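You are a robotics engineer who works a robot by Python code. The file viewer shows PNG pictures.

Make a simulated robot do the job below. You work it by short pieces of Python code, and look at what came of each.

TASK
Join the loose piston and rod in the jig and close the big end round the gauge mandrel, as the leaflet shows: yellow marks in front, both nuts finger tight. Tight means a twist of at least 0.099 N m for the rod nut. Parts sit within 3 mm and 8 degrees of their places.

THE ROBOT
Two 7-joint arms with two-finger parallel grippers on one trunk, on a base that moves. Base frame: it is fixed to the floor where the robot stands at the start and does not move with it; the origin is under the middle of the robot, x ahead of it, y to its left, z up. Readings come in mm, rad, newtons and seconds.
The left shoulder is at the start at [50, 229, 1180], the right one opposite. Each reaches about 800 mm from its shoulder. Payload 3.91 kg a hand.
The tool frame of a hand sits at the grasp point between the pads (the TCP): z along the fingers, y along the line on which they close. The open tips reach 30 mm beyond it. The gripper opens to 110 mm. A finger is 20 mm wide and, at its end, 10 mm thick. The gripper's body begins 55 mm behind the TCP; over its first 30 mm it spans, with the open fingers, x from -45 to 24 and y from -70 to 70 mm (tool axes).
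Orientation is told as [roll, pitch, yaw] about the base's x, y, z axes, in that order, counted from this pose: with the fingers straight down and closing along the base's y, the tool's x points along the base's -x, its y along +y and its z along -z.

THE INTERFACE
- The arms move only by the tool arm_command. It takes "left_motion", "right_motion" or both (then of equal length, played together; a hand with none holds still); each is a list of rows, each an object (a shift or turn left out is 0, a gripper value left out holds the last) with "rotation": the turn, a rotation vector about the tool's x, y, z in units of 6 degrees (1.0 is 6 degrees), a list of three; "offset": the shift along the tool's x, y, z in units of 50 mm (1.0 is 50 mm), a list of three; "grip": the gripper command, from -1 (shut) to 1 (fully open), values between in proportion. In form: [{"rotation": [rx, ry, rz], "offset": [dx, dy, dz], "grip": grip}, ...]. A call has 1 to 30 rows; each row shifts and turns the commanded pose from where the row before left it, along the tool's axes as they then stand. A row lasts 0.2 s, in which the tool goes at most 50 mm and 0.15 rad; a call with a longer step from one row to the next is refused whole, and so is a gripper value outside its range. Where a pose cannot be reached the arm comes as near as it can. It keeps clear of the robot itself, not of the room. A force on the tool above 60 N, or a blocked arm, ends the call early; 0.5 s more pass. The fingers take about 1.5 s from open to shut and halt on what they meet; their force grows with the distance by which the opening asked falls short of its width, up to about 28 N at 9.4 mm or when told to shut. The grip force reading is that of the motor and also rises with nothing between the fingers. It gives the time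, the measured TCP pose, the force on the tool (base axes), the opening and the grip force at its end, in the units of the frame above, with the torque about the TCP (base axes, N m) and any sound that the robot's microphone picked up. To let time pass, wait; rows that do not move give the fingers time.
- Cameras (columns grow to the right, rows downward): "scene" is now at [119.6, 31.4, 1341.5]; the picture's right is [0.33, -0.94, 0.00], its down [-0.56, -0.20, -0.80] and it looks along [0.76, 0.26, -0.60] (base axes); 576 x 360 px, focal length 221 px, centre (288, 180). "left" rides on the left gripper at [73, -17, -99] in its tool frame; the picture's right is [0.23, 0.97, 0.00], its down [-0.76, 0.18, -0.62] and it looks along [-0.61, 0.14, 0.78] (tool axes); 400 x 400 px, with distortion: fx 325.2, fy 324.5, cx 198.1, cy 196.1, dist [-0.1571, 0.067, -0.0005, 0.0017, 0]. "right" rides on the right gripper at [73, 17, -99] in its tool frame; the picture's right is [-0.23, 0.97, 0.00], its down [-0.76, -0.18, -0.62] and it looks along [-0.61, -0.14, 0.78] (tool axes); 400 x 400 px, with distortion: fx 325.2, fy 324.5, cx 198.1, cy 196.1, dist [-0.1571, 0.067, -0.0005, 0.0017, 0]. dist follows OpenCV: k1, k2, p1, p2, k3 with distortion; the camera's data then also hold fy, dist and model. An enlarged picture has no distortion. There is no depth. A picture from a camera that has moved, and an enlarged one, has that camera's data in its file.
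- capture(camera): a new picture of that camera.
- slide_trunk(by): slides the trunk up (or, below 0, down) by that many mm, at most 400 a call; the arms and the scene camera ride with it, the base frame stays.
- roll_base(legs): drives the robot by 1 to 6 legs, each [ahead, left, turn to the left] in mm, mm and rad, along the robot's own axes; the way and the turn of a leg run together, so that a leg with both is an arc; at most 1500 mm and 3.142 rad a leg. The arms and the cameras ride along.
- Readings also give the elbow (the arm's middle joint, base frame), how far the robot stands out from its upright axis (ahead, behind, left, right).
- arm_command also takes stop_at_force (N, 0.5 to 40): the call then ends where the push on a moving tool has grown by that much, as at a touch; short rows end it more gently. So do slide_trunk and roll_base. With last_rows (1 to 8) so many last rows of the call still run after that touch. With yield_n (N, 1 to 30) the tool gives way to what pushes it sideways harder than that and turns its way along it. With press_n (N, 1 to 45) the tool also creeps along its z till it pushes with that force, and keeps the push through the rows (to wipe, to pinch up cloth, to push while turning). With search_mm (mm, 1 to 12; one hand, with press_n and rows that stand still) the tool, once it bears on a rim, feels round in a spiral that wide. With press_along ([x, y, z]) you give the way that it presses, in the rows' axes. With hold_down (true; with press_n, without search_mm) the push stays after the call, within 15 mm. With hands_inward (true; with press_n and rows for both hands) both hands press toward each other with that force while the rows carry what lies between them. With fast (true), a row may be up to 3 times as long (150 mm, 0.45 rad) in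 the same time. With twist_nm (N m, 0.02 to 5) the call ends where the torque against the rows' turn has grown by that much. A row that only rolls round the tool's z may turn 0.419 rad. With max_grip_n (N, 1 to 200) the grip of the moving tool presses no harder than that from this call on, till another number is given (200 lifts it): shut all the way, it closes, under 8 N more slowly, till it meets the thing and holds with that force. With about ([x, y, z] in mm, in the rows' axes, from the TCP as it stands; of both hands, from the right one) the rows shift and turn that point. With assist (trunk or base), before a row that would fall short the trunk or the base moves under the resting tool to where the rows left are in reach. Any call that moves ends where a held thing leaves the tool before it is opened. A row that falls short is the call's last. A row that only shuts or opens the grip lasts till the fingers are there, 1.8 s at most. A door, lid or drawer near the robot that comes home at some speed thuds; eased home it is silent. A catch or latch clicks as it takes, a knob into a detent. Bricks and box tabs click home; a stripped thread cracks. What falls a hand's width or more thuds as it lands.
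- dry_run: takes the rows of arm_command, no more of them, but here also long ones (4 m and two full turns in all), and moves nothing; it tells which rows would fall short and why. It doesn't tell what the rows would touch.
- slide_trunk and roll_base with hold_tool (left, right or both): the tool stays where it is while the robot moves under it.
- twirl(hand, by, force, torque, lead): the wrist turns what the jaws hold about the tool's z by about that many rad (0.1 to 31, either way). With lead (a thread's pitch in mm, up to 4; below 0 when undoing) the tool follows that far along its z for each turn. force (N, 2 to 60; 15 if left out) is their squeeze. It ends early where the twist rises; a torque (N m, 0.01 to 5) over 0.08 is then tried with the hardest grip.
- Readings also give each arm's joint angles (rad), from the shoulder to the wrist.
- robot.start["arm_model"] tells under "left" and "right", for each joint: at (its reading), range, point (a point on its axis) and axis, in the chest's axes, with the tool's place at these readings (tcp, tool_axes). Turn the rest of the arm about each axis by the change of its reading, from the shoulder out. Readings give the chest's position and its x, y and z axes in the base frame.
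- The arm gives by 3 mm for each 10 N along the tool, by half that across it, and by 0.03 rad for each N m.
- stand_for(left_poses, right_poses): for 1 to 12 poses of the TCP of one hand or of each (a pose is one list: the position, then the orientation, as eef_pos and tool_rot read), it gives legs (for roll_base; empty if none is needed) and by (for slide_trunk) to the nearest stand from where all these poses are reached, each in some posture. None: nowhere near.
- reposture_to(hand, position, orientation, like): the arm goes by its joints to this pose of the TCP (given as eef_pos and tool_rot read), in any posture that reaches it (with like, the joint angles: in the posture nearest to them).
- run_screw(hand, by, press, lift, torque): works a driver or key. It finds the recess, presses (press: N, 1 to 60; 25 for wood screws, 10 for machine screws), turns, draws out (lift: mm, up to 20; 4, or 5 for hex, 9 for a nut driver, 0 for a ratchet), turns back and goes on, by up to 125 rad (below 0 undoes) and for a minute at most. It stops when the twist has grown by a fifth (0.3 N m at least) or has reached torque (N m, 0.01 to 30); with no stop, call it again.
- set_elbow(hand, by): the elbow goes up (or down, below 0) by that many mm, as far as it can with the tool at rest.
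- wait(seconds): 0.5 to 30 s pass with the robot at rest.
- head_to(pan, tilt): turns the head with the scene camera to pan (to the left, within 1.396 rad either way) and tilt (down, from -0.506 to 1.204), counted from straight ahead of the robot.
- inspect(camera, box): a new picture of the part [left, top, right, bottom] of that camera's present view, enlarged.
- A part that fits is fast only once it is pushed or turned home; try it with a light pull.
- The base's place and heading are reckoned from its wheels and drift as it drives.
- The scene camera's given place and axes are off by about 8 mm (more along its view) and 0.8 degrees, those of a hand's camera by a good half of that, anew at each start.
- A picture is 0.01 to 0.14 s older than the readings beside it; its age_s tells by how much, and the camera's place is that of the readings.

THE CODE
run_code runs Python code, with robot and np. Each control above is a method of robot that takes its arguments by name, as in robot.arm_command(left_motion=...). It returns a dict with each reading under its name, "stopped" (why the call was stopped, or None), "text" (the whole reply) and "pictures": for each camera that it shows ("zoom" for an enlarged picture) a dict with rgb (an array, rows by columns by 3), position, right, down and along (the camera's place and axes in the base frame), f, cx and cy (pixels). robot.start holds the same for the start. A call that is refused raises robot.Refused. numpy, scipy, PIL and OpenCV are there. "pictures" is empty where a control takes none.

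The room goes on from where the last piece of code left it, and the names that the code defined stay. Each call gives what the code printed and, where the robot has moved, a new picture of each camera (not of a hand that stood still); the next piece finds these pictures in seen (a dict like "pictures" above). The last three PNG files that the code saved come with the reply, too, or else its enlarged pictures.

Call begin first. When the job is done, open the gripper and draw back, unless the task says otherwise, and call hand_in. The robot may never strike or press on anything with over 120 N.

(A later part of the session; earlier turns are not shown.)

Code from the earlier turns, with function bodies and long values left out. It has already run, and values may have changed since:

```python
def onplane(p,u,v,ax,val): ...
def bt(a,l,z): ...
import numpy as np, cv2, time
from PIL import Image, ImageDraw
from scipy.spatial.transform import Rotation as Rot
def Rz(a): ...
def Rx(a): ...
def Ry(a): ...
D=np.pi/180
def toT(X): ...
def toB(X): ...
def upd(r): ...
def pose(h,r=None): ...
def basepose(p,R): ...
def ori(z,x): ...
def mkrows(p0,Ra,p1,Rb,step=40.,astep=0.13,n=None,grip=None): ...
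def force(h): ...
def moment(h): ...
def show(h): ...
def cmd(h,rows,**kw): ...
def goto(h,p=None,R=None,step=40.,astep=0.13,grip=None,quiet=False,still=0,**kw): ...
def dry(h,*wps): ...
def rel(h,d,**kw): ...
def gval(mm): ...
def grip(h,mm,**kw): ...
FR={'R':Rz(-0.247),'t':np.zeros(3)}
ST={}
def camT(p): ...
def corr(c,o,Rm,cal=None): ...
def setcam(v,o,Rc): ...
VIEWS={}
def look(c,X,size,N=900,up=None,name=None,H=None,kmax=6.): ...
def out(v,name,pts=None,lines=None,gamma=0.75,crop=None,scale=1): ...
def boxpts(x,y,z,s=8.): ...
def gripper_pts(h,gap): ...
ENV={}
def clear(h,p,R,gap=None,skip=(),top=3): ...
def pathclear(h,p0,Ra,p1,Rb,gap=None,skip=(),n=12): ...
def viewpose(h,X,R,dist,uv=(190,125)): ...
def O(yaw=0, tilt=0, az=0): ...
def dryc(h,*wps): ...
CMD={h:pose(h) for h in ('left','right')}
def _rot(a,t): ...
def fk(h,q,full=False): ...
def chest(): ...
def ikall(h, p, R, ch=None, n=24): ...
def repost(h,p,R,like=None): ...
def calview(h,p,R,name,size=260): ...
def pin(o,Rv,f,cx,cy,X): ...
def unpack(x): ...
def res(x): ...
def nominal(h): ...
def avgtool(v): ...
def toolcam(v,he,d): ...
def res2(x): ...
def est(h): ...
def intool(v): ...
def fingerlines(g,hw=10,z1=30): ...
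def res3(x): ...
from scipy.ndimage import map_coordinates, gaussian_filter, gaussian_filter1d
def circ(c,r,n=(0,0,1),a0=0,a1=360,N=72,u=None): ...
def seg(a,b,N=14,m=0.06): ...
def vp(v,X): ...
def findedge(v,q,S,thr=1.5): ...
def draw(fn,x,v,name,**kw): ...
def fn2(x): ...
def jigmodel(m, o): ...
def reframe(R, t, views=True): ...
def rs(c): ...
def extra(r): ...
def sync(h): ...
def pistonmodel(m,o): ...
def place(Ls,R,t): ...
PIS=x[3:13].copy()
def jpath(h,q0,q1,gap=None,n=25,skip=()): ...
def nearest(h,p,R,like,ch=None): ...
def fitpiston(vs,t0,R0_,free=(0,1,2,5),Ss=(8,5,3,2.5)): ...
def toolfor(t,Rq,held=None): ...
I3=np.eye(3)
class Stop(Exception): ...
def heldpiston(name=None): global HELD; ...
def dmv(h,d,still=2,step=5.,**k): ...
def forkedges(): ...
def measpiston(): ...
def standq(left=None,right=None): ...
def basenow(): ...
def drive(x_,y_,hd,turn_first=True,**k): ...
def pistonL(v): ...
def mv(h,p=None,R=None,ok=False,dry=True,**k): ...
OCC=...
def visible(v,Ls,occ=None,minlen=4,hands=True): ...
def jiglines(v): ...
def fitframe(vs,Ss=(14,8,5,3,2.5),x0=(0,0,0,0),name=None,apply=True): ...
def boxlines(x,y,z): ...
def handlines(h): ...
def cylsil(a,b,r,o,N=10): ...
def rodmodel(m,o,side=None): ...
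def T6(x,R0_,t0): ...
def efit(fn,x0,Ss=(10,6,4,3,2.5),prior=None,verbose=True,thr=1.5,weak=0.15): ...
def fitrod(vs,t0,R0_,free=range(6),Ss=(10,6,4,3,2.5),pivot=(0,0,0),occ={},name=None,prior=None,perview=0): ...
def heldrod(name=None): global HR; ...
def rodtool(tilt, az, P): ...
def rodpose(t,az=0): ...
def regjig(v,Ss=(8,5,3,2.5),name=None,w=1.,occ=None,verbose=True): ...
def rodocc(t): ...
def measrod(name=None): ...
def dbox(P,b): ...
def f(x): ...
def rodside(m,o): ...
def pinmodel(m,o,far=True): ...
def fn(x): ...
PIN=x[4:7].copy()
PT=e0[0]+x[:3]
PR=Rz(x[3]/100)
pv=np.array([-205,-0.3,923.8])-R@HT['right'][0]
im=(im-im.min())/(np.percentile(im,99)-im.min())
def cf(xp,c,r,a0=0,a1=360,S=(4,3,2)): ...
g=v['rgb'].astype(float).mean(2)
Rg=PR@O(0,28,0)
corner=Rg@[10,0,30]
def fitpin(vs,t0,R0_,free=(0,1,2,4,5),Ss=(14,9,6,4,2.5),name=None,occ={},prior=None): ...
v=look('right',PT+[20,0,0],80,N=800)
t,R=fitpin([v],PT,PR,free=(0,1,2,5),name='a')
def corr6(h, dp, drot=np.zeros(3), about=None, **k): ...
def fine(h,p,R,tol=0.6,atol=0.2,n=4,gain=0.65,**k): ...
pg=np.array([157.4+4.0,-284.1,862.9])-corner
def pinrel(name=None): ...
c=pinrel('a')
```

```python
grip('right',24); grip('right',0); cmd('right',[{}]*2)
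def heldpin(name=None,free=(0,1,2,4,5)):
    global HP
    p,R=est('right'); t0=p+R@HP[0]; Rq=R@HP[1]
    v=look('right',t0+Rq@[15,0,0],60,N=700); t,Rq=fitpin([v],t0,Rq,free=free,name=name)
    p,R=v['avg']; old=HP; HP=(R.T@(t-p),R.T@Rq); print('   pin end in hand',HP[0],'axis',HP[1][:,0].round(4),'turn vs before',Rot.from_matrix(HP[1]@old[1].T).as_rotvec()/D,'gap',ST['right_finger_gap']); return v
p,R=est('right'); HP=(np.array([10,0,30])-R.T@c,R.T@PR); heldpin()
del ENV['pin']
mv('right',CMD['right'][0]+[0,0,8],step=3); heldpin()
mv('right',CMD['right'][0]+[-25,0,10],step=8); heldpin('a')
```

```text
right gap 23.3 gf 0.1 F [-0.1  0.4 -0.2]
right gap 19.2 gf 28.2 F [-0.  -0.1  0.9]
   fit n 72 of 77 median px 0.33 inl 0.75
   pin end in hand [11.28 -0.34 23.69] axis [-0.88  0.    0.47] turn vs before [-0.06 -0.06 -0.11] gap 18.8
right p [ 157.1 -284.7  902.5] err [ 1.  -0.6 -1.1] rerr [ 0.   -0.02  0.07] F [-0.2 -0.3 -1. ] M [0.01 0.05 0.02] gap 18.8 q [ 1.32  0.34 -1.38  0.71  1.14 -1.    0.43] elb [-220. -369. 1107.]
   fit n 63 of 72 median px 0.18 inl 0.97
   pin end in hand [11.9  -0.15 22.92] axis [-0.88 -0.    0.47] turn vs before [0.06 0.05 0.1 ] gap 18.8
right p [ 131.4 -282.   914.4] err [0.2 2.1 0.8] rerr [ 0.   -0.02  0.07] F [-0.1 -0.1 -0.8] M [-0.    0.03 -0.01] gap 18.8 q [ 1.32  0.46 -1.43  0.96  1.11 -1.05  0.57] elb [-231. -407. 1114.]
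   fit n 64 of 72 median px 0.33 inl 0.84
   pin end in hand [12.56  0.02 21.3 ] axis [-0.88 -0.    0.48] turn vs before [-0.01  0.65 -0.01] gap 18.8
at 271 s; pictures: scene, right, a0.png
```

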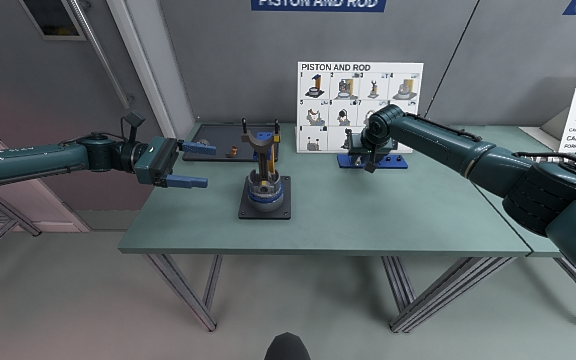

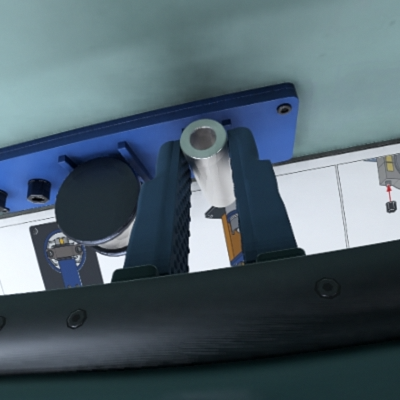

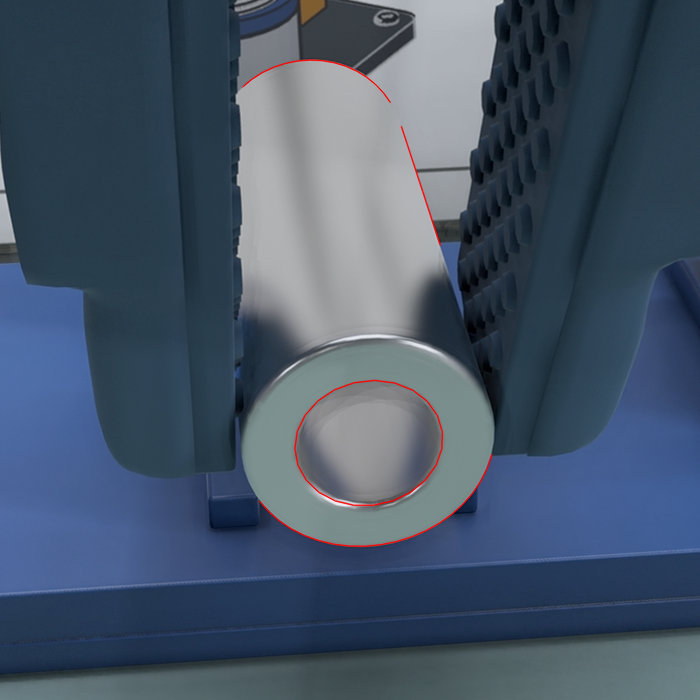

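```python
HP=(np.array([11.5,-0.1,23.3]),O(0,28,0).T@I3)
def pinpose(t): return toolfor(t,I3,HP)
BORE=np.array([-29,-0.45,924.3])
W=[pinpose([-20,-230,885]),pinpose([-100,-110,900]),pinpose([-102,-40,924]),pinpose(BORE+[-12-57.8,0,0])]
q=dryc('right',*W,pinpose(BORE+[34-57.8,0,0]))
for p,R_ in W: mv('right',p,R_,check=15,step=20)
print(clear('right',*pinpose(BORE+[33-57.8,0,0]),19,top=6))
vl=look('left',[-50,0,925],150,name='a'); vr=look('right',[-50,0,924],75,name='b')
p,R=est('right'); t0=p+R@HP[0]; Rq=R@HP[1]
for v,n in((vl,'a'),(vr,'b')): out(v,n,lines=place(pinmodel(PIN,v['position']-t0),Rq,t0)+[circ(BORE,10.3,n=(1,0,0)),circ(BORE,15.8,n=(1,0,0),a0=0,a1=180)])
```

```text
every row is in reach
right p [ -19.4 -229.3  909.9] err [ 1.4  0.6 -1.1] rerr [ 0.   -0.02  0.2 ] F [-0.1  0.1 -0.8] M [-0.02 -0.    0.02] gap 18.8 q [ 1.28  0.73 -1.51  1.78  0.88 -1.26  1.14] elb [-274. -483. 1108.]
right p [-100.8 -108.5  926.2] err [0.  1.4 0.2] rerr [ 0.   -0.02  0.2 ] F [-0.   0.2 -1.2] M [ 0.02  0.04 -0.02] gap 18.8 q [ 1.26  0.45 -1.52  1.95  0.8  -1.55  1.48] elb [-234. -407. 1093.]
right p [-100.9  -39.7  949.7] err [ 1.9  0.2 -0.3] rerr [ 0.   -0.02  0.2 ] F [-0.1 -0.1 -1.2] M [-0.03  0.02  0.  ] gap 18.8 q [ 1.31  0.23 -1.5   1.82  0.84 -1.63  1.53] elb [-213. -338. 1101.]
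right p [-99.7   1.  951.6] err [-0.1  1.3  1.3] rerr [ 0.   -0.02  0.2 ] F [-0.   0.5 -1.3] M [ 0.04  0.06 -0.01] gap 18.8 q [ 1.31  0.1  -1.5   1.7   0.83 -1.64  1.54] elb [-211. -299. 1100.]
[(-8.0, 'f+', 'piston'), (-7.8, 'f-', 'piston'), (16.2, 'f+', 'nest'), (16.3, 'f-', 'nest'), (20.7, 'f+', 'rod'), (20.7, 'f-', 'rod')]
at 278 s; pictures: scene, right, a.png, b.png
```

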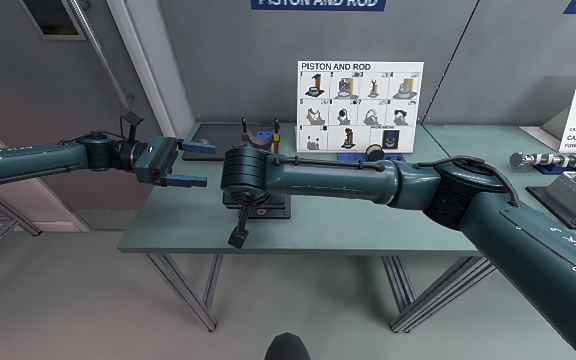

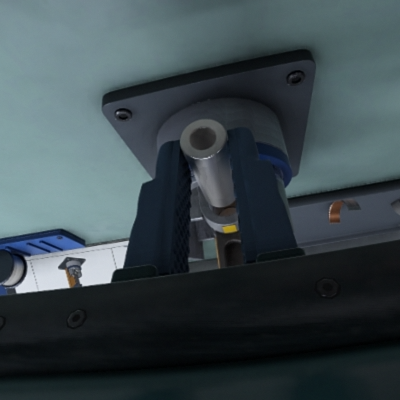

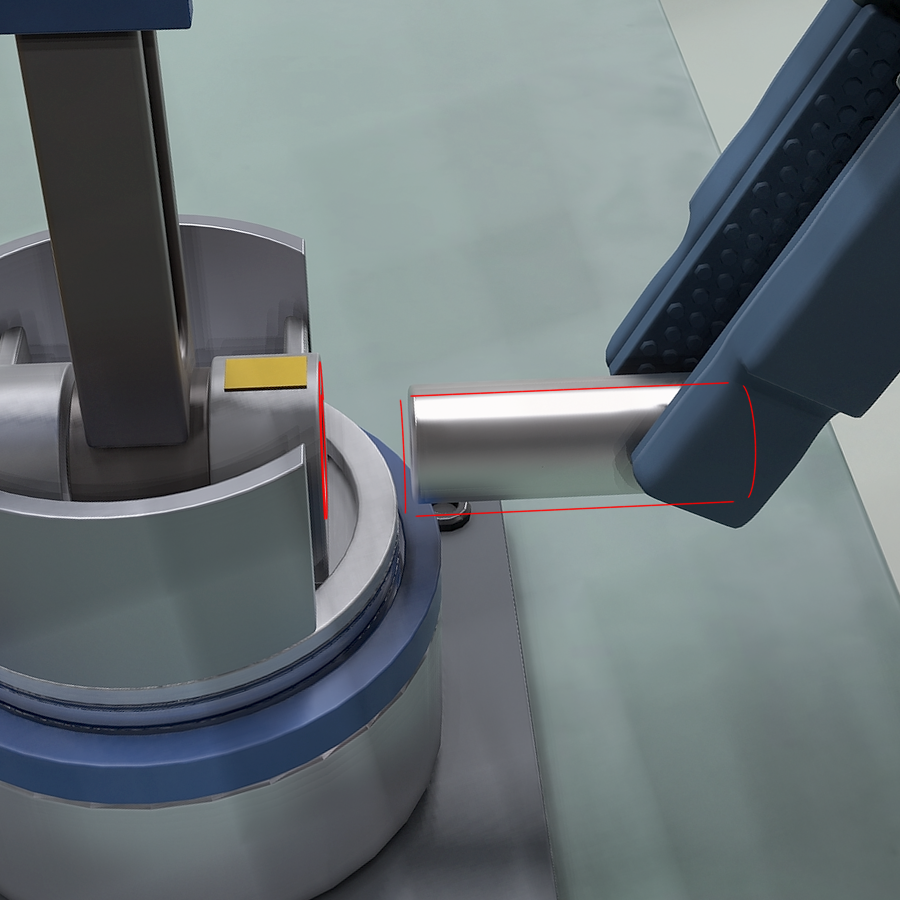

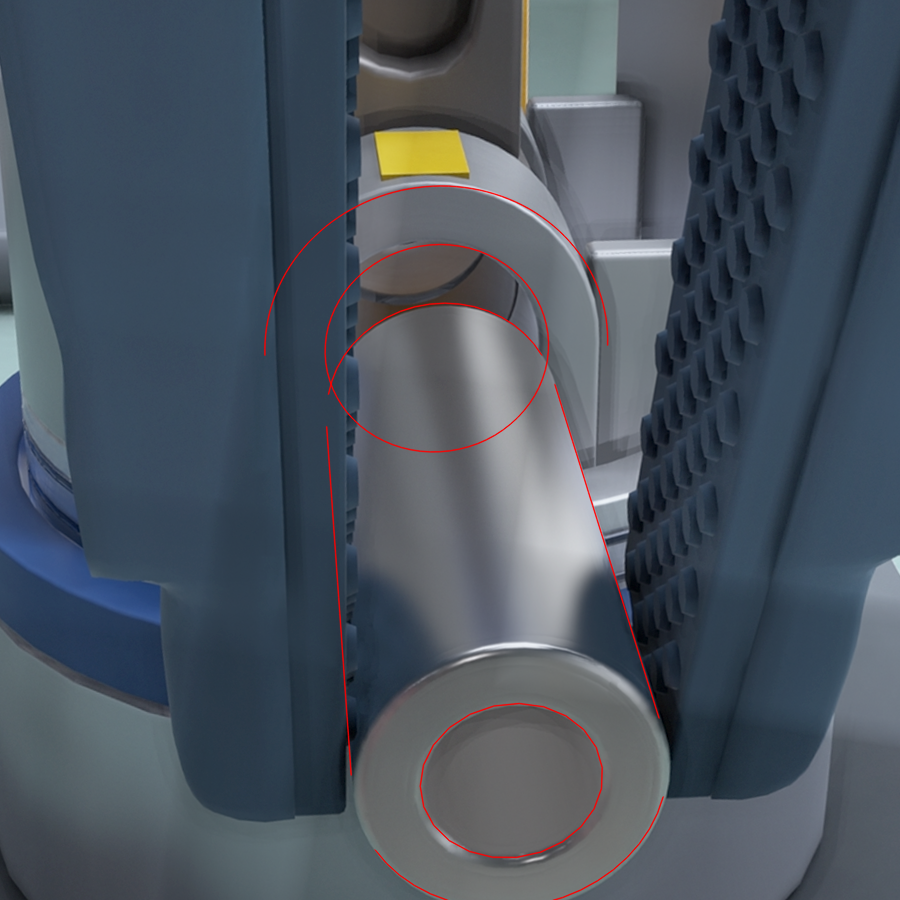

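```python
PZ=np.array([0.25,-0.45,924.3-PIS[4]])   # piston origin so that its bore axis is the reference
def pinocc(t): return {'pin':(np.array(t)+[0,-9.5,-9.5],np.array(t)+[57.8,9.5,9.5])}
def camshift(v,Ls,Ss=(12,8,5,3,2.5),w=0.5):
    x=efit(lambda x:[(v,L-x) for L in Ls],np.zeros(3),Ss,prior=lambda x:x/w,verbose=False); v['position']=v['position']+x; return x
def facelines():
    c=PZ+[-29,0,PIS[4]]
    return [circ(c,10.35,n=(1,0,0),N=72),circ(c,15.8,n=(1,0,0),a0=5,a1=175,N=40),seg(c+[0,-15.8,-1],c+[0,-15.8,-9],8),seg(c+[0,15.8,-1],c+[0,15.8,-9],8)]
def hiddenbypin(v,Ls,t,Rq):
    res=[]
    for L in Ls:
        d=v['position']-L; d/=np.linalg.norm(d,axis=1)[:,None]; P=(L[:,None]+d[:,None]*np.arange(0,120,1.)[None,:,None]-t)@Rq
        vis=~((P[...,0]>0)&(P[...,0]<58.2)&(np.hypot(P[...,1],P[...,2])<10.6)).any(1); i=0
        while i<len(L):
            j=i
            while j<len(L) and vis[j]: j+=1
            if j-i>=4: res.append(L[i:j])
            i=j+1
    return res
def measpin(name=None,upd_held=True,far=True):
    global HP
    vl=look('left',[-35,0,925],150); vr=look('right',[-45,0,924],70,N=800)
    p,R=vr['avg']; t0=p+R@HP[0]; Rq=R@HP[1]
    occ=dict(OCC,**rodocc([0,0,924]))
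    Ll=hiddenbypin(vl,visible(vl,place(pistonmodel(PIS,vl['position']-PZ),I3,PZ),occ),t0,Rq); xl=camshift(vl,Ll)
    Lr=hiddenbypin(vr,visible(vr,facelines(),{}),t0,Rq); xr=camshift(vr,Lr); t0=t0+xr
    t,Rq=fitpin([vl,vr],t0,Rq,Ss=(16,10,6,4,2.5),occ={'boss':([-28.8,-16,900],[40,16,940]),'sk1':OCC['sk1']})
    if upd_held: HP=(R.T@(t-xr-p),R.T@Rq)
    tip=t+Rq@[PIN[0],0,0]; c=PZ+[-29,0,PIS[4]]
    print('   cam shifts',xl,xr); print('PIN tip',tip-c,'rear',t-c,'tilt(y) yaw deg',(Rot.from_matrix(Rq).as_rotvec()/D)[1:],'F',force('right'),'held',HP[0])
    if name:
        for v,L,n in((vl,Ll,'l'),(vr,Lr,'r')): out(v,name+n,lines=L+place(pinmodel(PIN,v['position']-t),Rq,t))
    return tip-c,t-c,Rq
tip,rear,Rq=measpin('a')
```

```text
fit n 100 of 127 median px 0.16 inl 0.92
   cam shifts [ 0.35  0.27 -1.67] [-0.1  -0.75 -0.01]
PIN tip [-13.7   -0.24  -0.2 ] rear [-71.49  -0.4   -0.08] tilt(y) yaw deg [0.12 0.16] F [ 0.68  0.23 -1.3 ] held [11.95 -0.14 22.85]
at 278 s; pictures: al.png, ar.png
```

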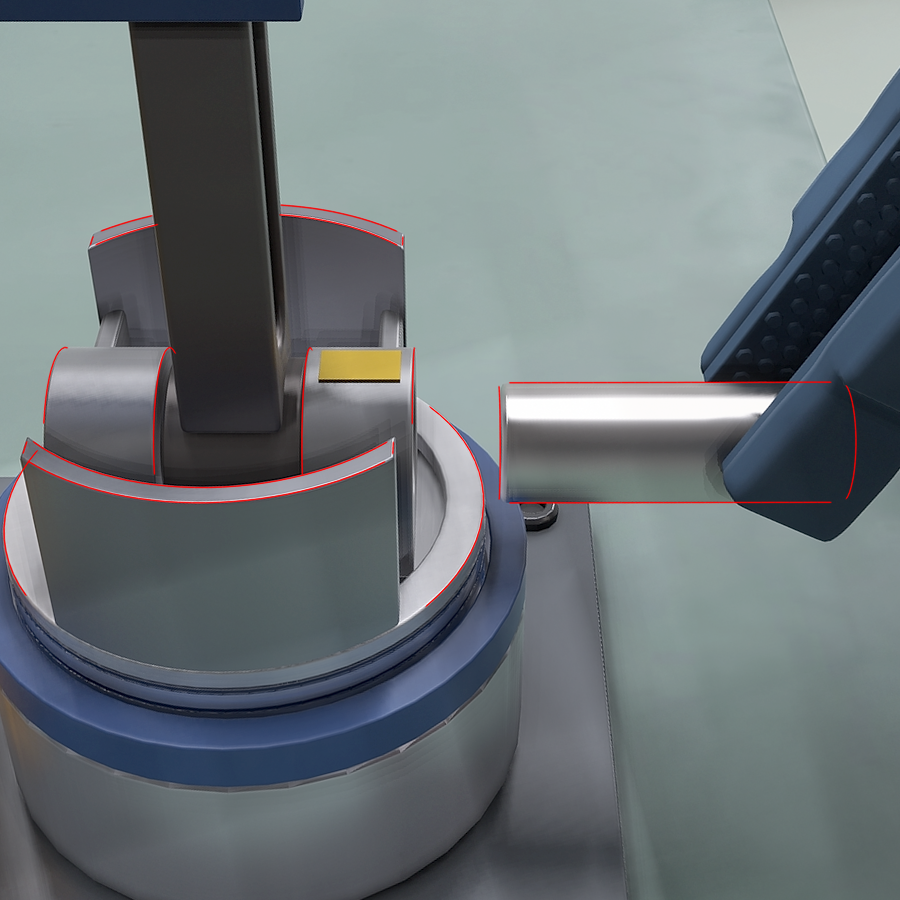

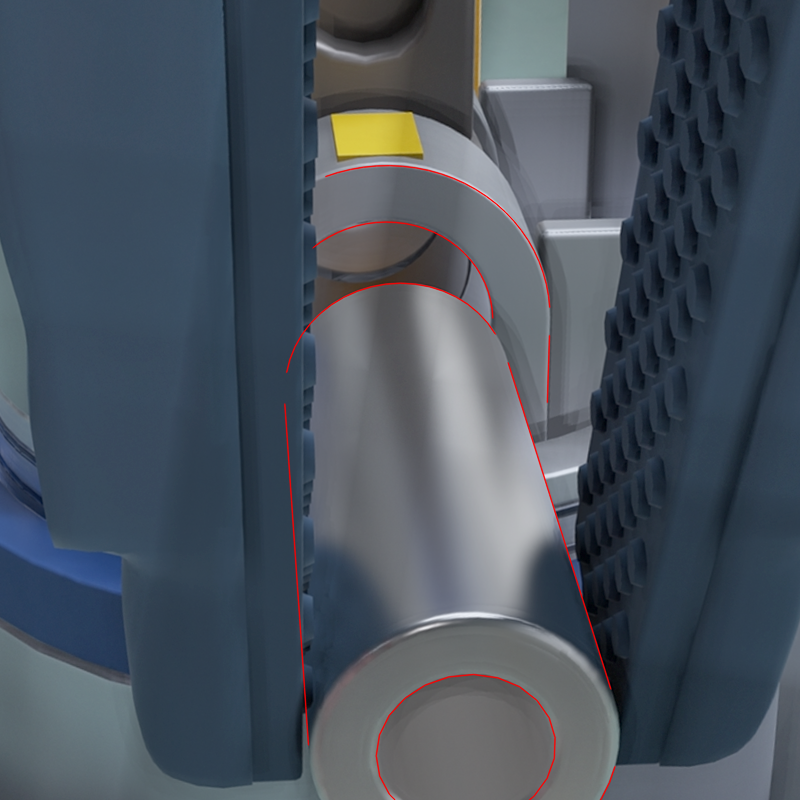

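```python
sync('right')
dmv('right',[10.5,0.2,0.15],step=3,stop_at_force=4); tip,rear,Rq=measpin()
for i in range(4):
    if np.hypot(tip[1],tip[2]+0.05)<0.2: break
    dmv('right',[0.25 if tip[0]<-1.5 else 0,-0.7*tip[1],-0.7*(tip[2]+0.05)]); tip,rear,Rq=measpin()
measpin('a');
```

```text
fit n 121 of 128 median px 0.29 inl 0.87
   cam shifts [ 0.32  0.32 -1.58] [ 0.09 -0.31  0.15]
PIN tip [-2.07  0.89  0.04] rear [-59.86   0.65   0.46] tilt(y) yaw deg [0.42 0.24] F [ 0.35 -0.61 -0.1 ] held [12.28 -0.16 22.08]
   fit n 109 of 126 median px 0.31 inl 0.83
   cam shifts [ 0.29 -1.45 -0.21] [ 0.15 -0.49  0.22]
PIN tip [-1.98 -0.06 -0.48] rear [-59.77  -0.29  -0.38] tilt(y) yaw deg [0.1  0.23] F [ 0.33  0.84 -1.1 ] held [11.77 -0.21 23.23]
   fit n 113 of 126 median px 0.27 inl 0.88
   cam shifts [ 0.29 -1.52 -0.23] [-0.   -0.29  0.2 ]
PIN tip [-1.97  0.01 -0.51] rear [-59.76  -0.18  -0.46] tilt(y) yaw deg [0.06 0.19] F [-0.19  0.05 -1.3 ] held [11.72 -0.21 23.32]
   fit n 125 of 130 median px 0.2 inl 0.94
   cam shifts [ 0.21  0.35 -1.57] [ 0.21 -0.51  0.57]
PIN tip [-0.11 -0.53  0.77] rear [-57.89  -0.73   0.97] tilt(y) yaw deg [0.2 0.2] F [-0.07  0.12 -0.5 ] held [11.88 -0.19 22.97]
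   fit n 97 of 128 median px 0.32 inl 0.85
   cam shifts [ 0.3  -1.6  -0.31] [-0.1  -0.51 -0.27]
PIN tip [-0.12 -0.49 -0.24] rear [-57.91  -0.69  -0.19] tilt(y) yaw deg [0.04 0.19] F [ 0.1  -0.03 -1.4 ] held [11.69 -0.23 23.39]
   fit n 97 of 128 median px 0.33 inl 0.84
   cam shifts [ 0.3  -1.52 -0.24] [-0.1  -0.5  -0.27]
PIN tip [-0.11 -0.49 -0.24] rear [-57.9   -0.68  -0.2 ] tilt(y) yaw deg [0.03 0.2 ] F [ 0.1  -0.03 -1.4 ] held [11.69 -0.23 23.4 ]
at 282 s; pictures: scene, right, al.png, ar.png
```

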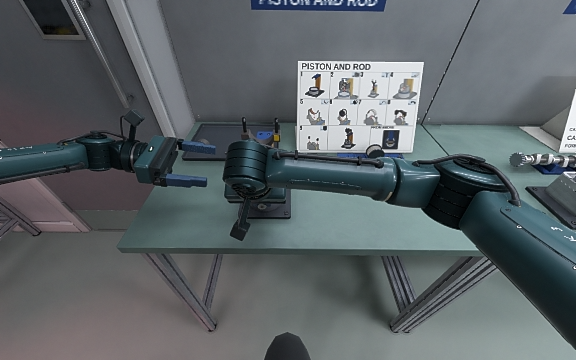

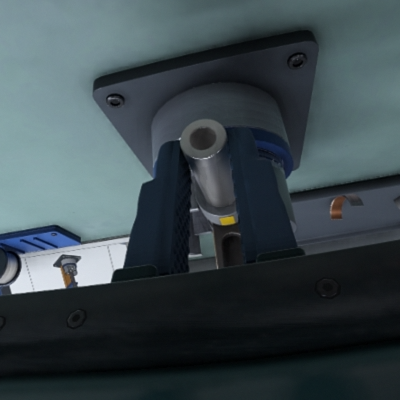

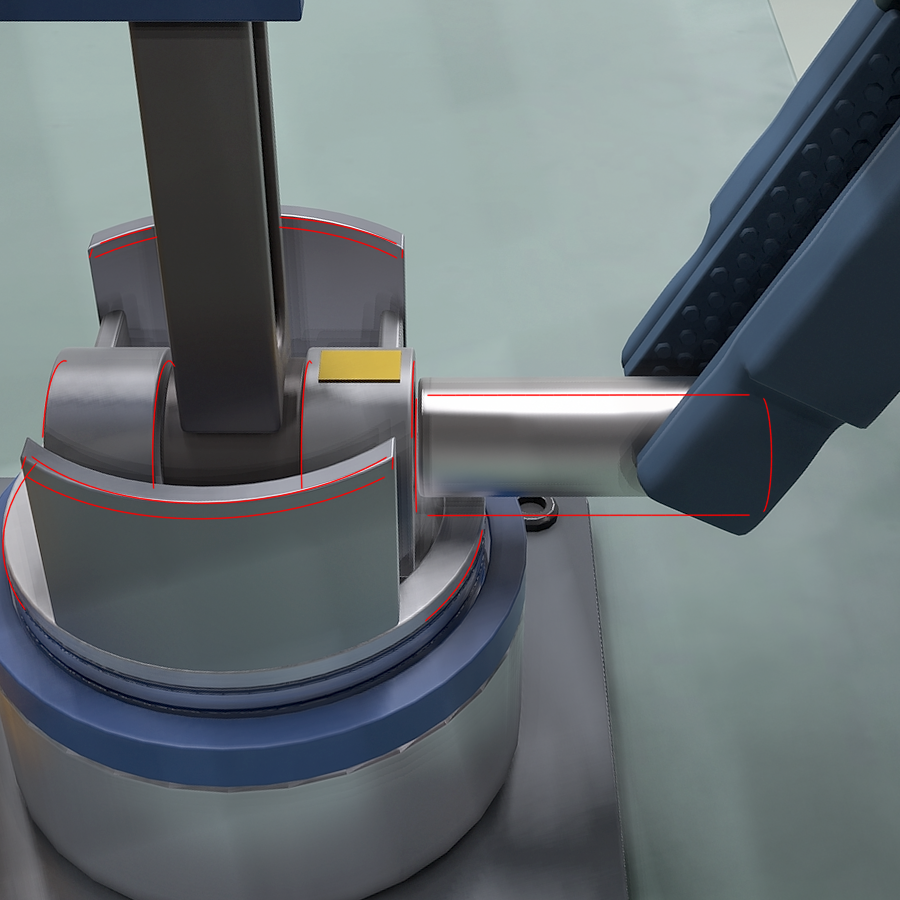

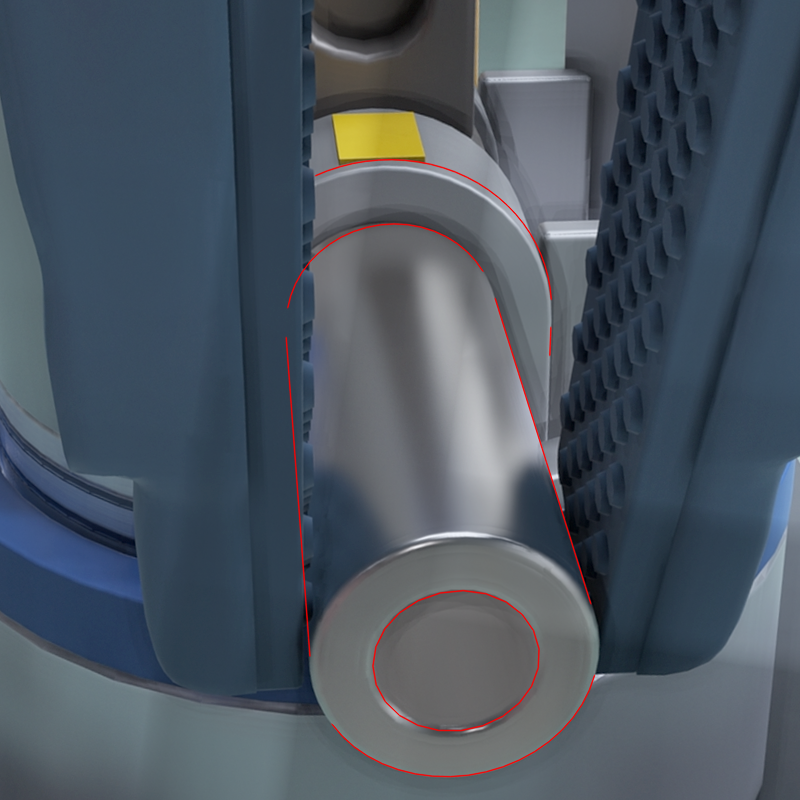

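```python
def camshift(v,Ls,x0=(0,0,0),Ss=(12,8,5,3,2.5),w=0.5,multi=None):
    best=None
    for d0 in (multi or [(0,0,0)]):
        x=efit(lambda x:[(v,L-x) for L in Ls],np.array(x0,float)+d0,Ss,prior=lambda x:(x-x0)/w,verbose=False)
        sc=0
        for L in Ls:
            q=vp(v,L-x); f,n,ok=findedge(v,q,2.5,2.5); sc+=np.sum(ok&(np.linalg.norm(f-q,axis=1)<1))
        if best is None or sc>best[0]: best=(sc,x)
    x=best[1]; v['position']=v['position']+x; return x
XL=np.array([0.3,0.3,-1.6])
def measpin(name=None,upd_held=False):
    global HP,XL
    vl=look('left',[-35,0,925],150); vr=look('right',[-45,0,924],70,N=800)
    p,R=vr['avg']; t0=p+R@HP[0]; Rq=R@HP[1]
    occ=dict(OCC,**rodocc([0,0,924]))
    Ll=hiddenbypin(vl,visible(vl,place(pistonmodel(PIS,vl['position']-PZ),I3,PZ),occ),t0,Rq); xl=camshift(vl,Ll,XL,Ss=(5,3,2.5))
    Lr=hiddenbypin(vr,visible(vr,facelines()[1:],{}),t0,Rq); xr=camshift(vr,Lr,(0,-0.4,0.2),Ss=(7,5,3),multi=[(0,0,0),(0,0,.6),(0,0,-.6)]); t0=t0+xr
    t,Rq=fitpin([vl,vr],t0,Rq,Ss=(9,6,4,2.5),occ={'boss':([-29.2,-16,900],[40,16,940]),'sk1':OCC['sk1']})
    tip=t+Rq@[PIN[0],0,0]; c=PZ+[-29,0,PIS[4]]
    print('   cam shifts',xl,xr); print('PIN tip',tip-c,'rear',t-c,'tilt(y) yaw deg',(Rot.from_matrix(Rq).as_rotvec()/D)[1:],'F',force('right'),'held',R.T@(t-xr-p))
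    if name:
        for v,L,n in((vl,Ll,'l'),(vr,Lr,'r')): out(v,name+n,lines=L+place(pinmodel(PIN,v['position']-t),Rq,t))
    return tip-c,t-c,Rq
HP=(np.array([11.95,-0.16,22.8]),HP[1])
tip,rear,Rq=measpin('a')
```

```text
fit n 123 of 129 median px 0.52 inl 0.66
   cam shifts [ 0.34  0.19 -1.72] [ 0.24 -0.56  0.21]
PIN tip [-0.11 -0.38  0.79] rear [-57.89  -0.7    0.54] tilt(y) yaw deg [-0.25  0.33] F [ 0.1  -0.03 -1.4 ] held [11.86 -0.2  23.02]
at 282 s; pictures: al.png, ar.png
```

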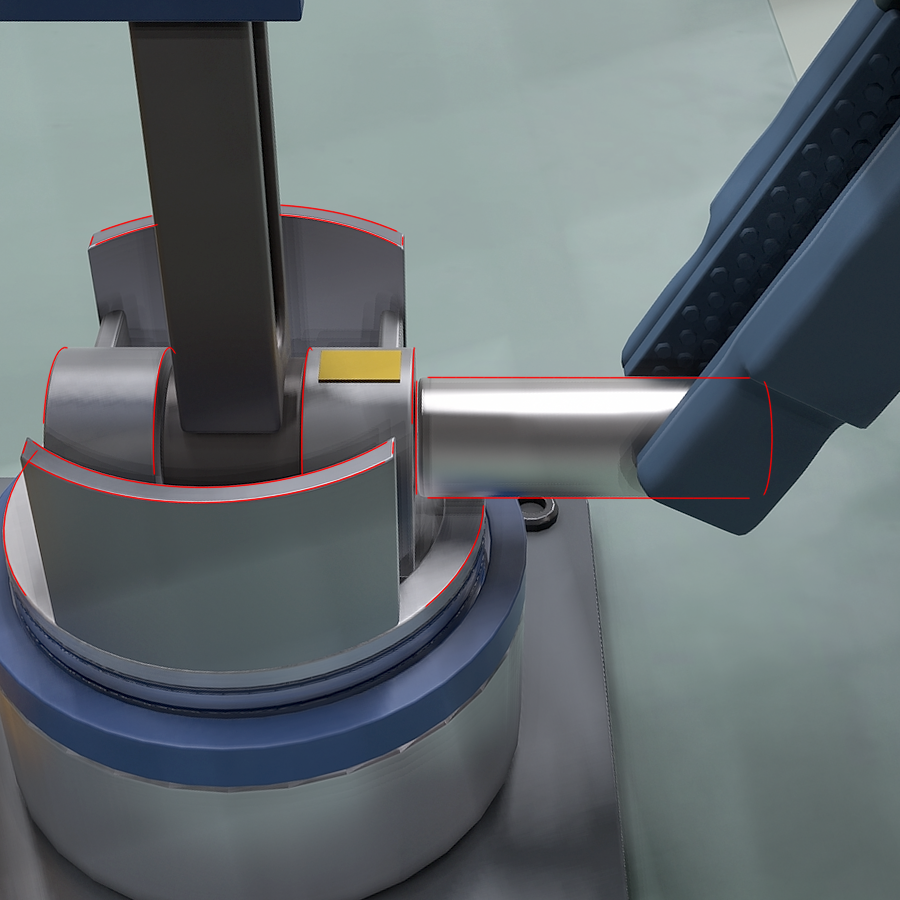

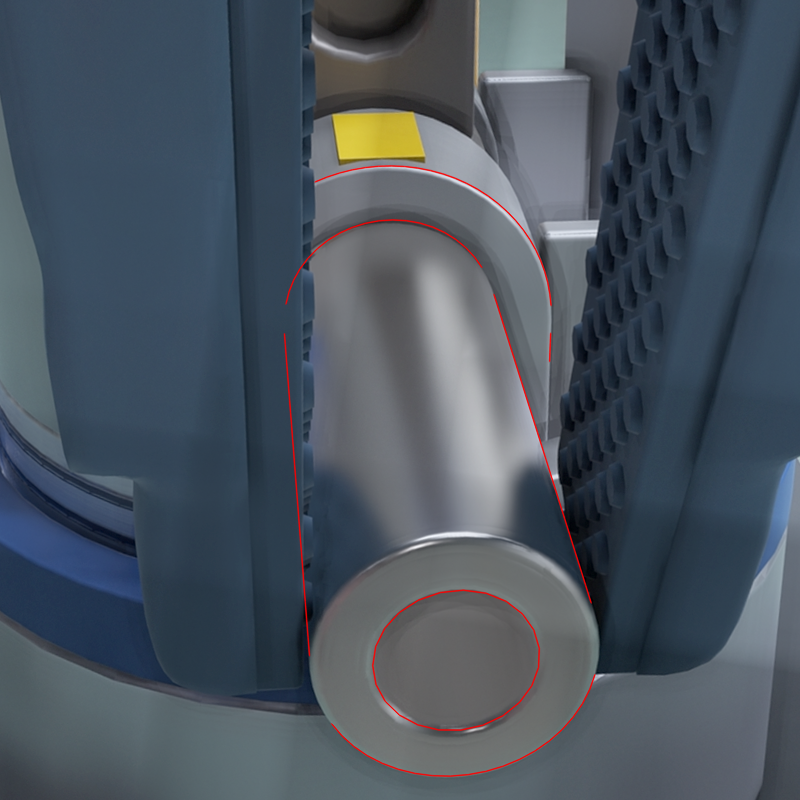

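```python
for i in range(4):
    dmv('right',[-9,-0.8*tip[1] if i else 0,-0.8*(tip[2]+0.1) if i else 0],step=3,still=1)
    dmv('right',[9-(tip[0]+2.0)*(1 if i else 0.9),0,0],step=1.5,still=2,stop_at_force=4); tip,rear,Rq=measpin()
    if np.hypot(tip[1],tip[2]+0.1)<0.22: break
```

```text
fit n 123 of 133 median px 0.42 inl 0.83
   cam shifts [ 0.31  0.2  -1.69] [ 0.25 -0.85  0.43]
PIN tip [-2.63 -0.69 -0.09] rear [-60.42  -0.93   0.28] tilt(y) yaw deg [0.36 0.24] F [1.1  0.63 0.2 ] held [12.09 -0.16 22.47]
   fit n 122 of 129 median px 0.47 inl 0.78
   cam shifts [ 0.25  0.19 -1.67] [ 0.13 -0.15 -0.2 ]
PIN tip [-1.11 -0.58  0.76] rear [-58.9   -0.86   1.  ] tilt(y) yaw deg [0.24 0.27] F [-0.06 -0.61 -0.7 ] held [12.07 -0.17 22.57]
   fit n 115 of 128 median px 0.42 inl 0.75
   cam shifts [ 0.33  0.21 -1.7 ] [ 0.29 -0.01  0.06]
PIN tip [-4.11  0.44 -0.2 ] rear [-61.9    0.24   0.11] tilt(y) yaw deg [0.3 0.2] F [-0.24  0.27 -1.5 ] held [11.99 -0.18 22.73]
   fit n 125 of 130 median px 0.51 inl 0.82
   cam shifts [ 0.32  0.18 -1.71] [ 0.48 -0.15  0.67]
PIN tip [-0.11  0.24  0.55] rear [-57.9    0.03   0.31] tilt(y) yaw deg [-0.23  0.2 ] F [ 0.56  0.16 -0.9 ] held [11.94 -0.17 22.86]
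at 294 s; pictures: scene, 2010_zoom.png, 2011_zoom.png, 2012_zoom.png
```

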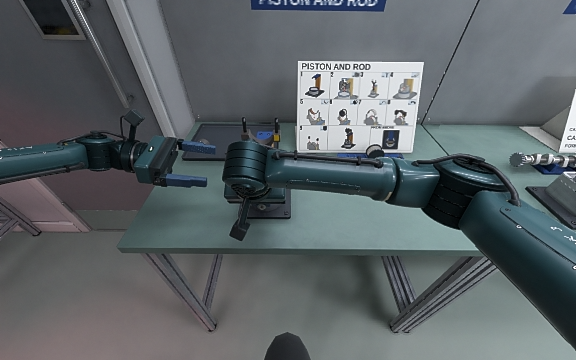

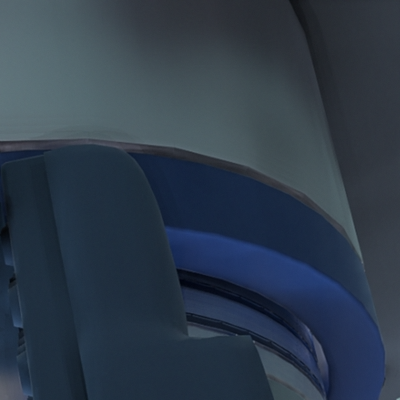

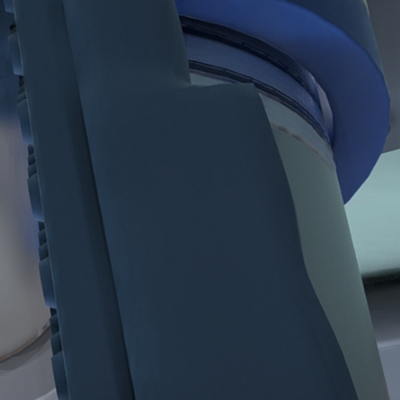

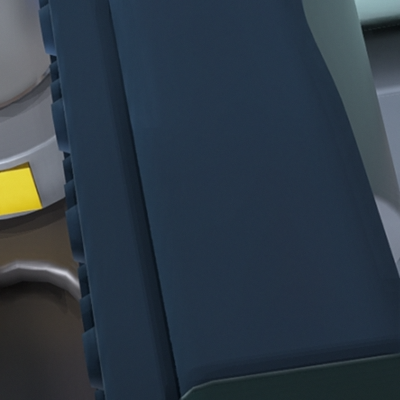

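```python
def mf(h,r=None):
    r=r or ST; return FR['R']@np.array(r[h+'_mean force'])
r=dmv('right',[0.8,-0.15,-0.55],still=3); print(mf('right',r),moment('right')); tip,rear,Rq=measpin('a')
```

```text
[ 0.02  0.34 -0.92] [0.01 0.04 0.  ]
   fit n 110 of 116 median px 0.22 inl 0.86
   cam shifts [ 0.32  0.23 -1.67] [-0.1  -0.95  0.09]
PIN tip [ 1.11  0.06 -1.13] rear [-56.68  -0.1   -0.84] tilt(y) yaw deg [0.29 0.16] F [ 0.42 -0.74 -1.4 ] held [11.86 -0.18 23.02]
at 295 s; pictures: scene, al.png, ar.png
```

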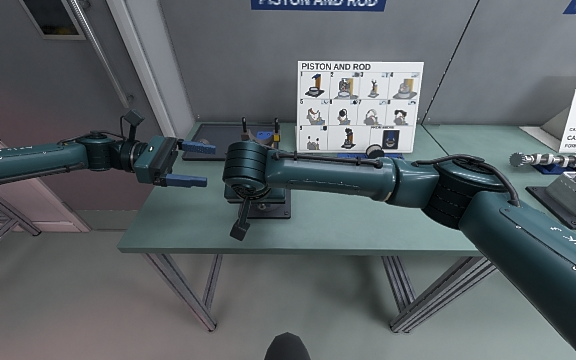

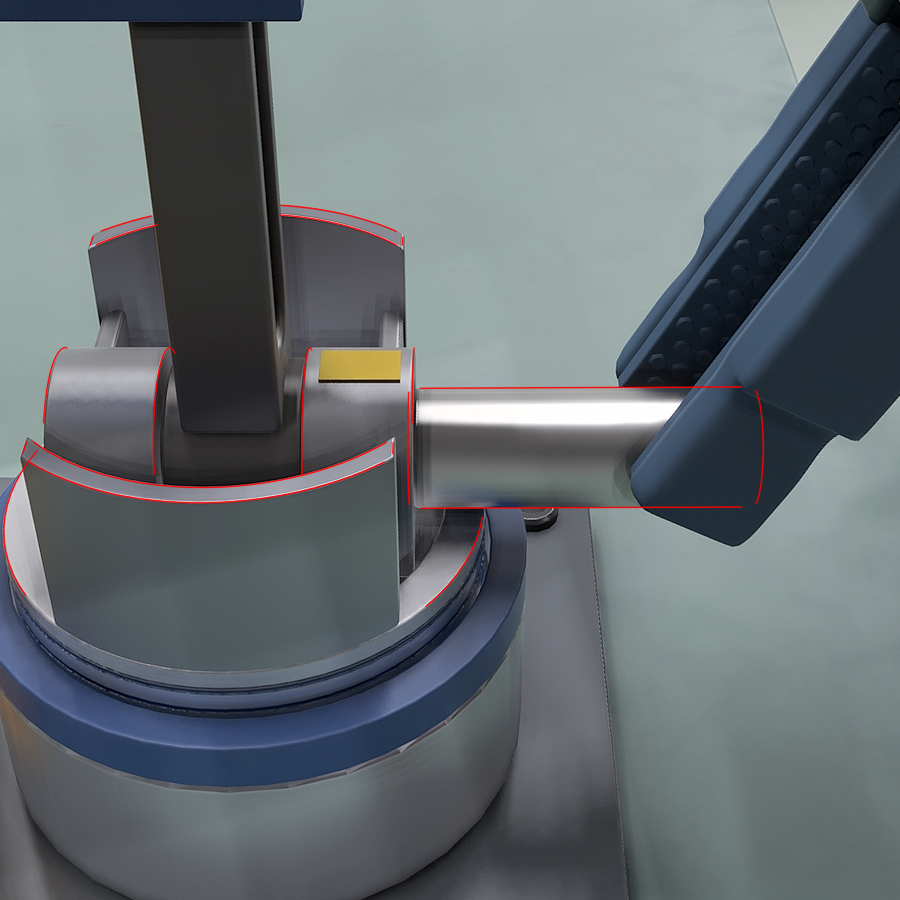

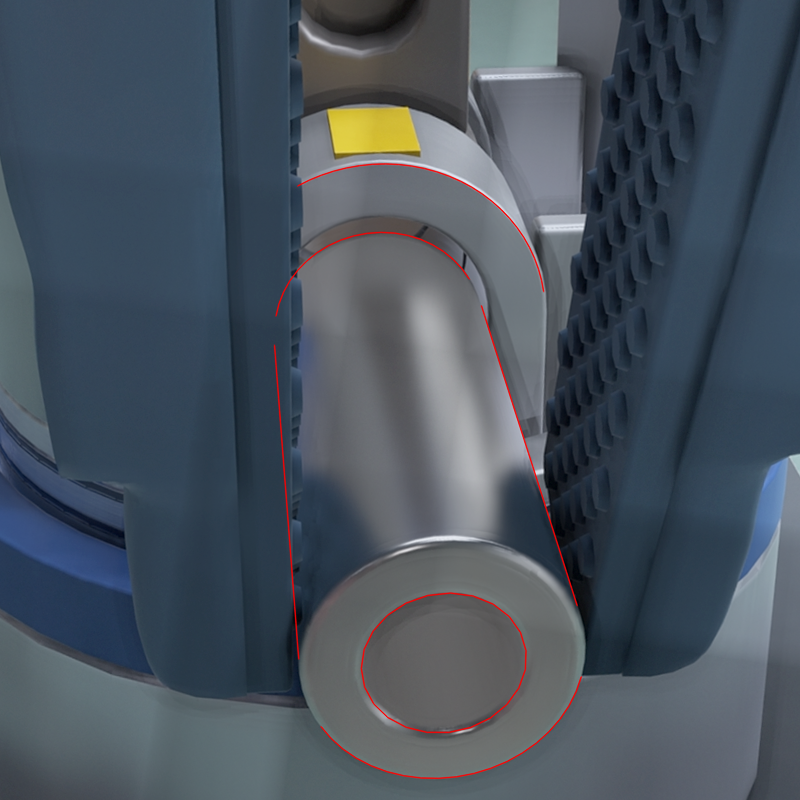

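```python
r=dmv('right',[8,0,0.6],step=1,still=3,stop_at_force=6,ok=True); print(force('right'),moment('right')); tip,rear,Rq=measpin('a')
```

```text
[-0.82  0.43  0.2 ] [ 0.02 -0.03 -0.02]
   fit n 78 of 83 median px 0.17 inl 0.92
   cam shifts [ 0.17  0.18 -1.68] [-0.15 -0.57  0.04]
PIN tip [ 8.08 -0.24 -0.87] rear [-49.71  -0.34  -0.64] tilt(y) yaw deg [0.24 0.1 ] F [-0.82  0.43  0.2 ] held [11.83 -0.19 23.07]
at 298 s; pictures: scene, right, al.png, ar.png
```

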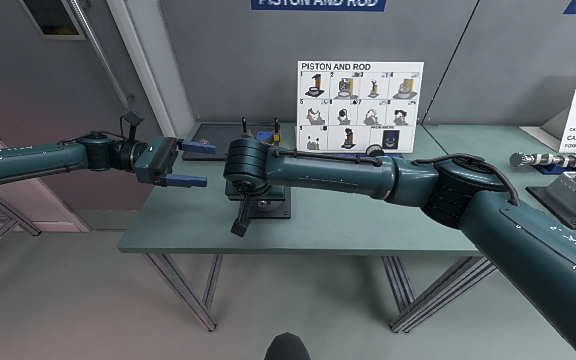

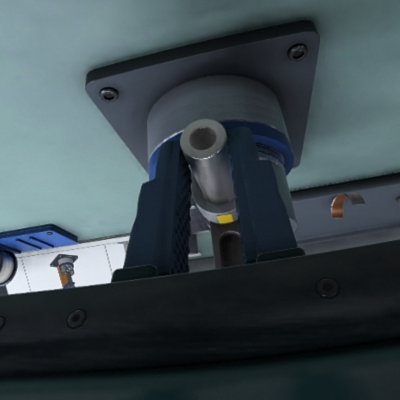

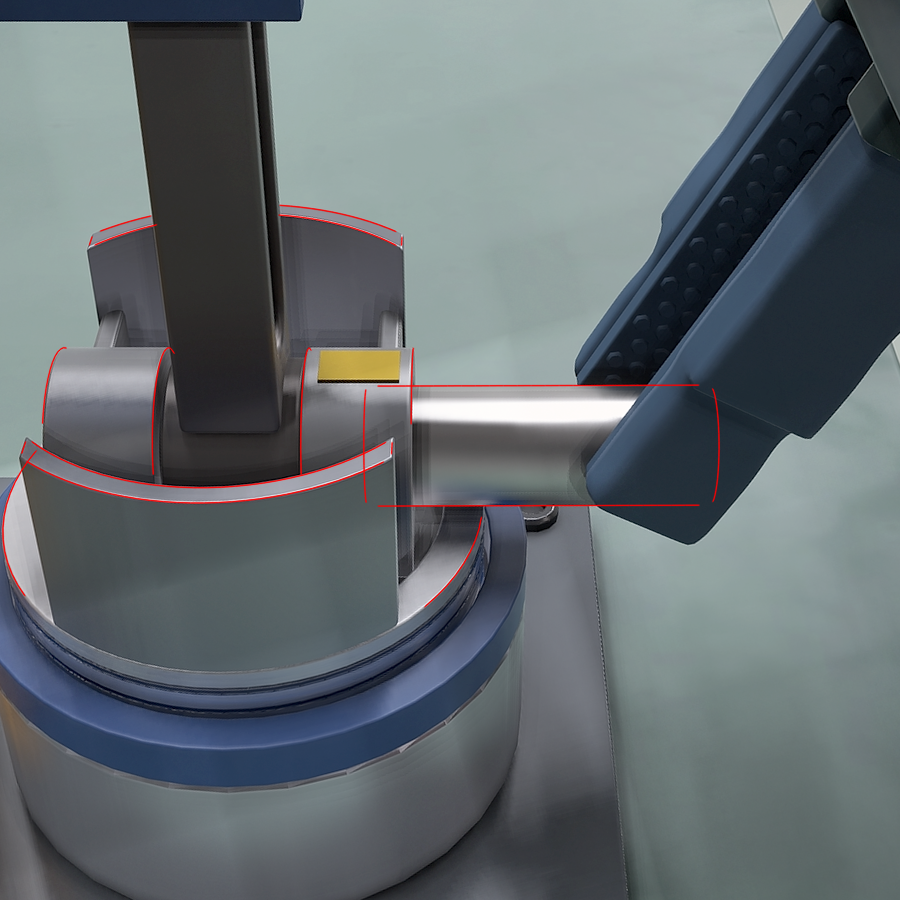

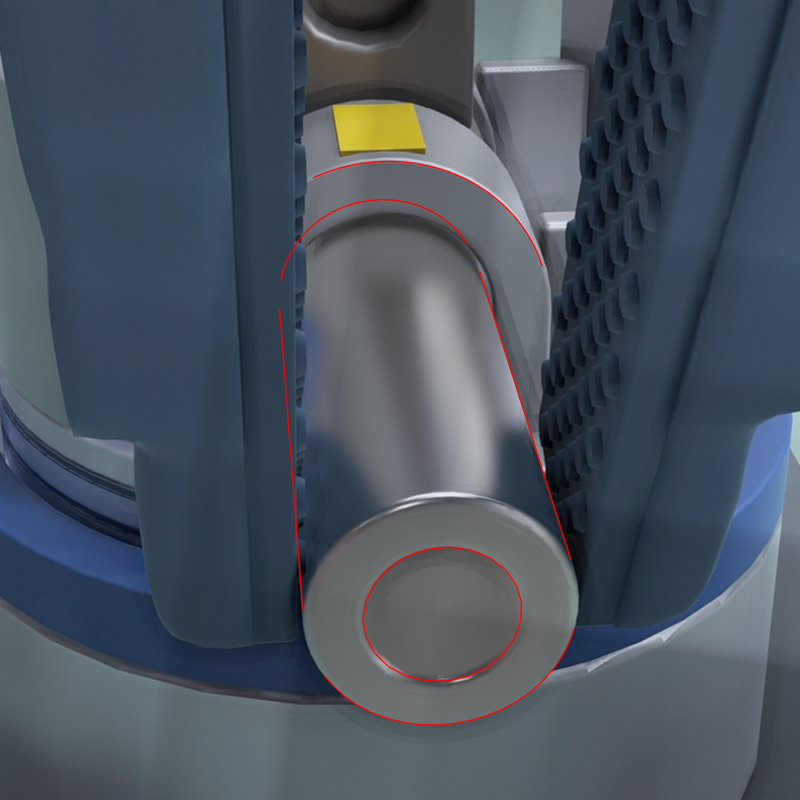

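```python
r=dmv('right',[14,0.3,0.3],step=1.2,still=3,stop_at_force=6,ok=True); print(force('right'),moment('right')); tip,rear,Rq=measpin()
if not r['stopped']:
    r=dmv('right',[32-tip[0],0.,0.2],step=1.2,still=3,stop_at_force=6,ok=True); print(force('right'),moment('right')); tip,rear,Rq=measpin('a')
```

```text
[ 0.11 -1.89  0.3 ] [-0.03  0.01 -0.08]
   fit n 57 of 64 median px 0.33 inl 0.88
   cam shifts [-0.03  0.21 -1.91] [ 0.06 -0.81  0.4 ]
PIN tip [22.44  0.15 -0.53] rear [-35.35  -0.24  -0.81] tilt(y) yaw deg [-0.28  0.39] F [ 0.11 -1.89  0.3 ] held [12.14 -0.15 22.53]
[-0.54 -0.47 -3.2 ] [-0.    0.11  0.01]
   fit n 48 of 54 median px 0.35 inl 0.81
   cam shifts [-0.1   0.17 -1.8 ] [-0.03 -0.86  0.32]
PIN tip [30.23 -0.29 -0.66] rear [-27.55  -0.56  -0.38] tilt(y) yaw deg [0.28 0.27] F [-0.54 -0.47 -3.2 ] held [11.99 -0.16 22.79]
at 303 s; pictures: scene, right, al.png, ar.png
```

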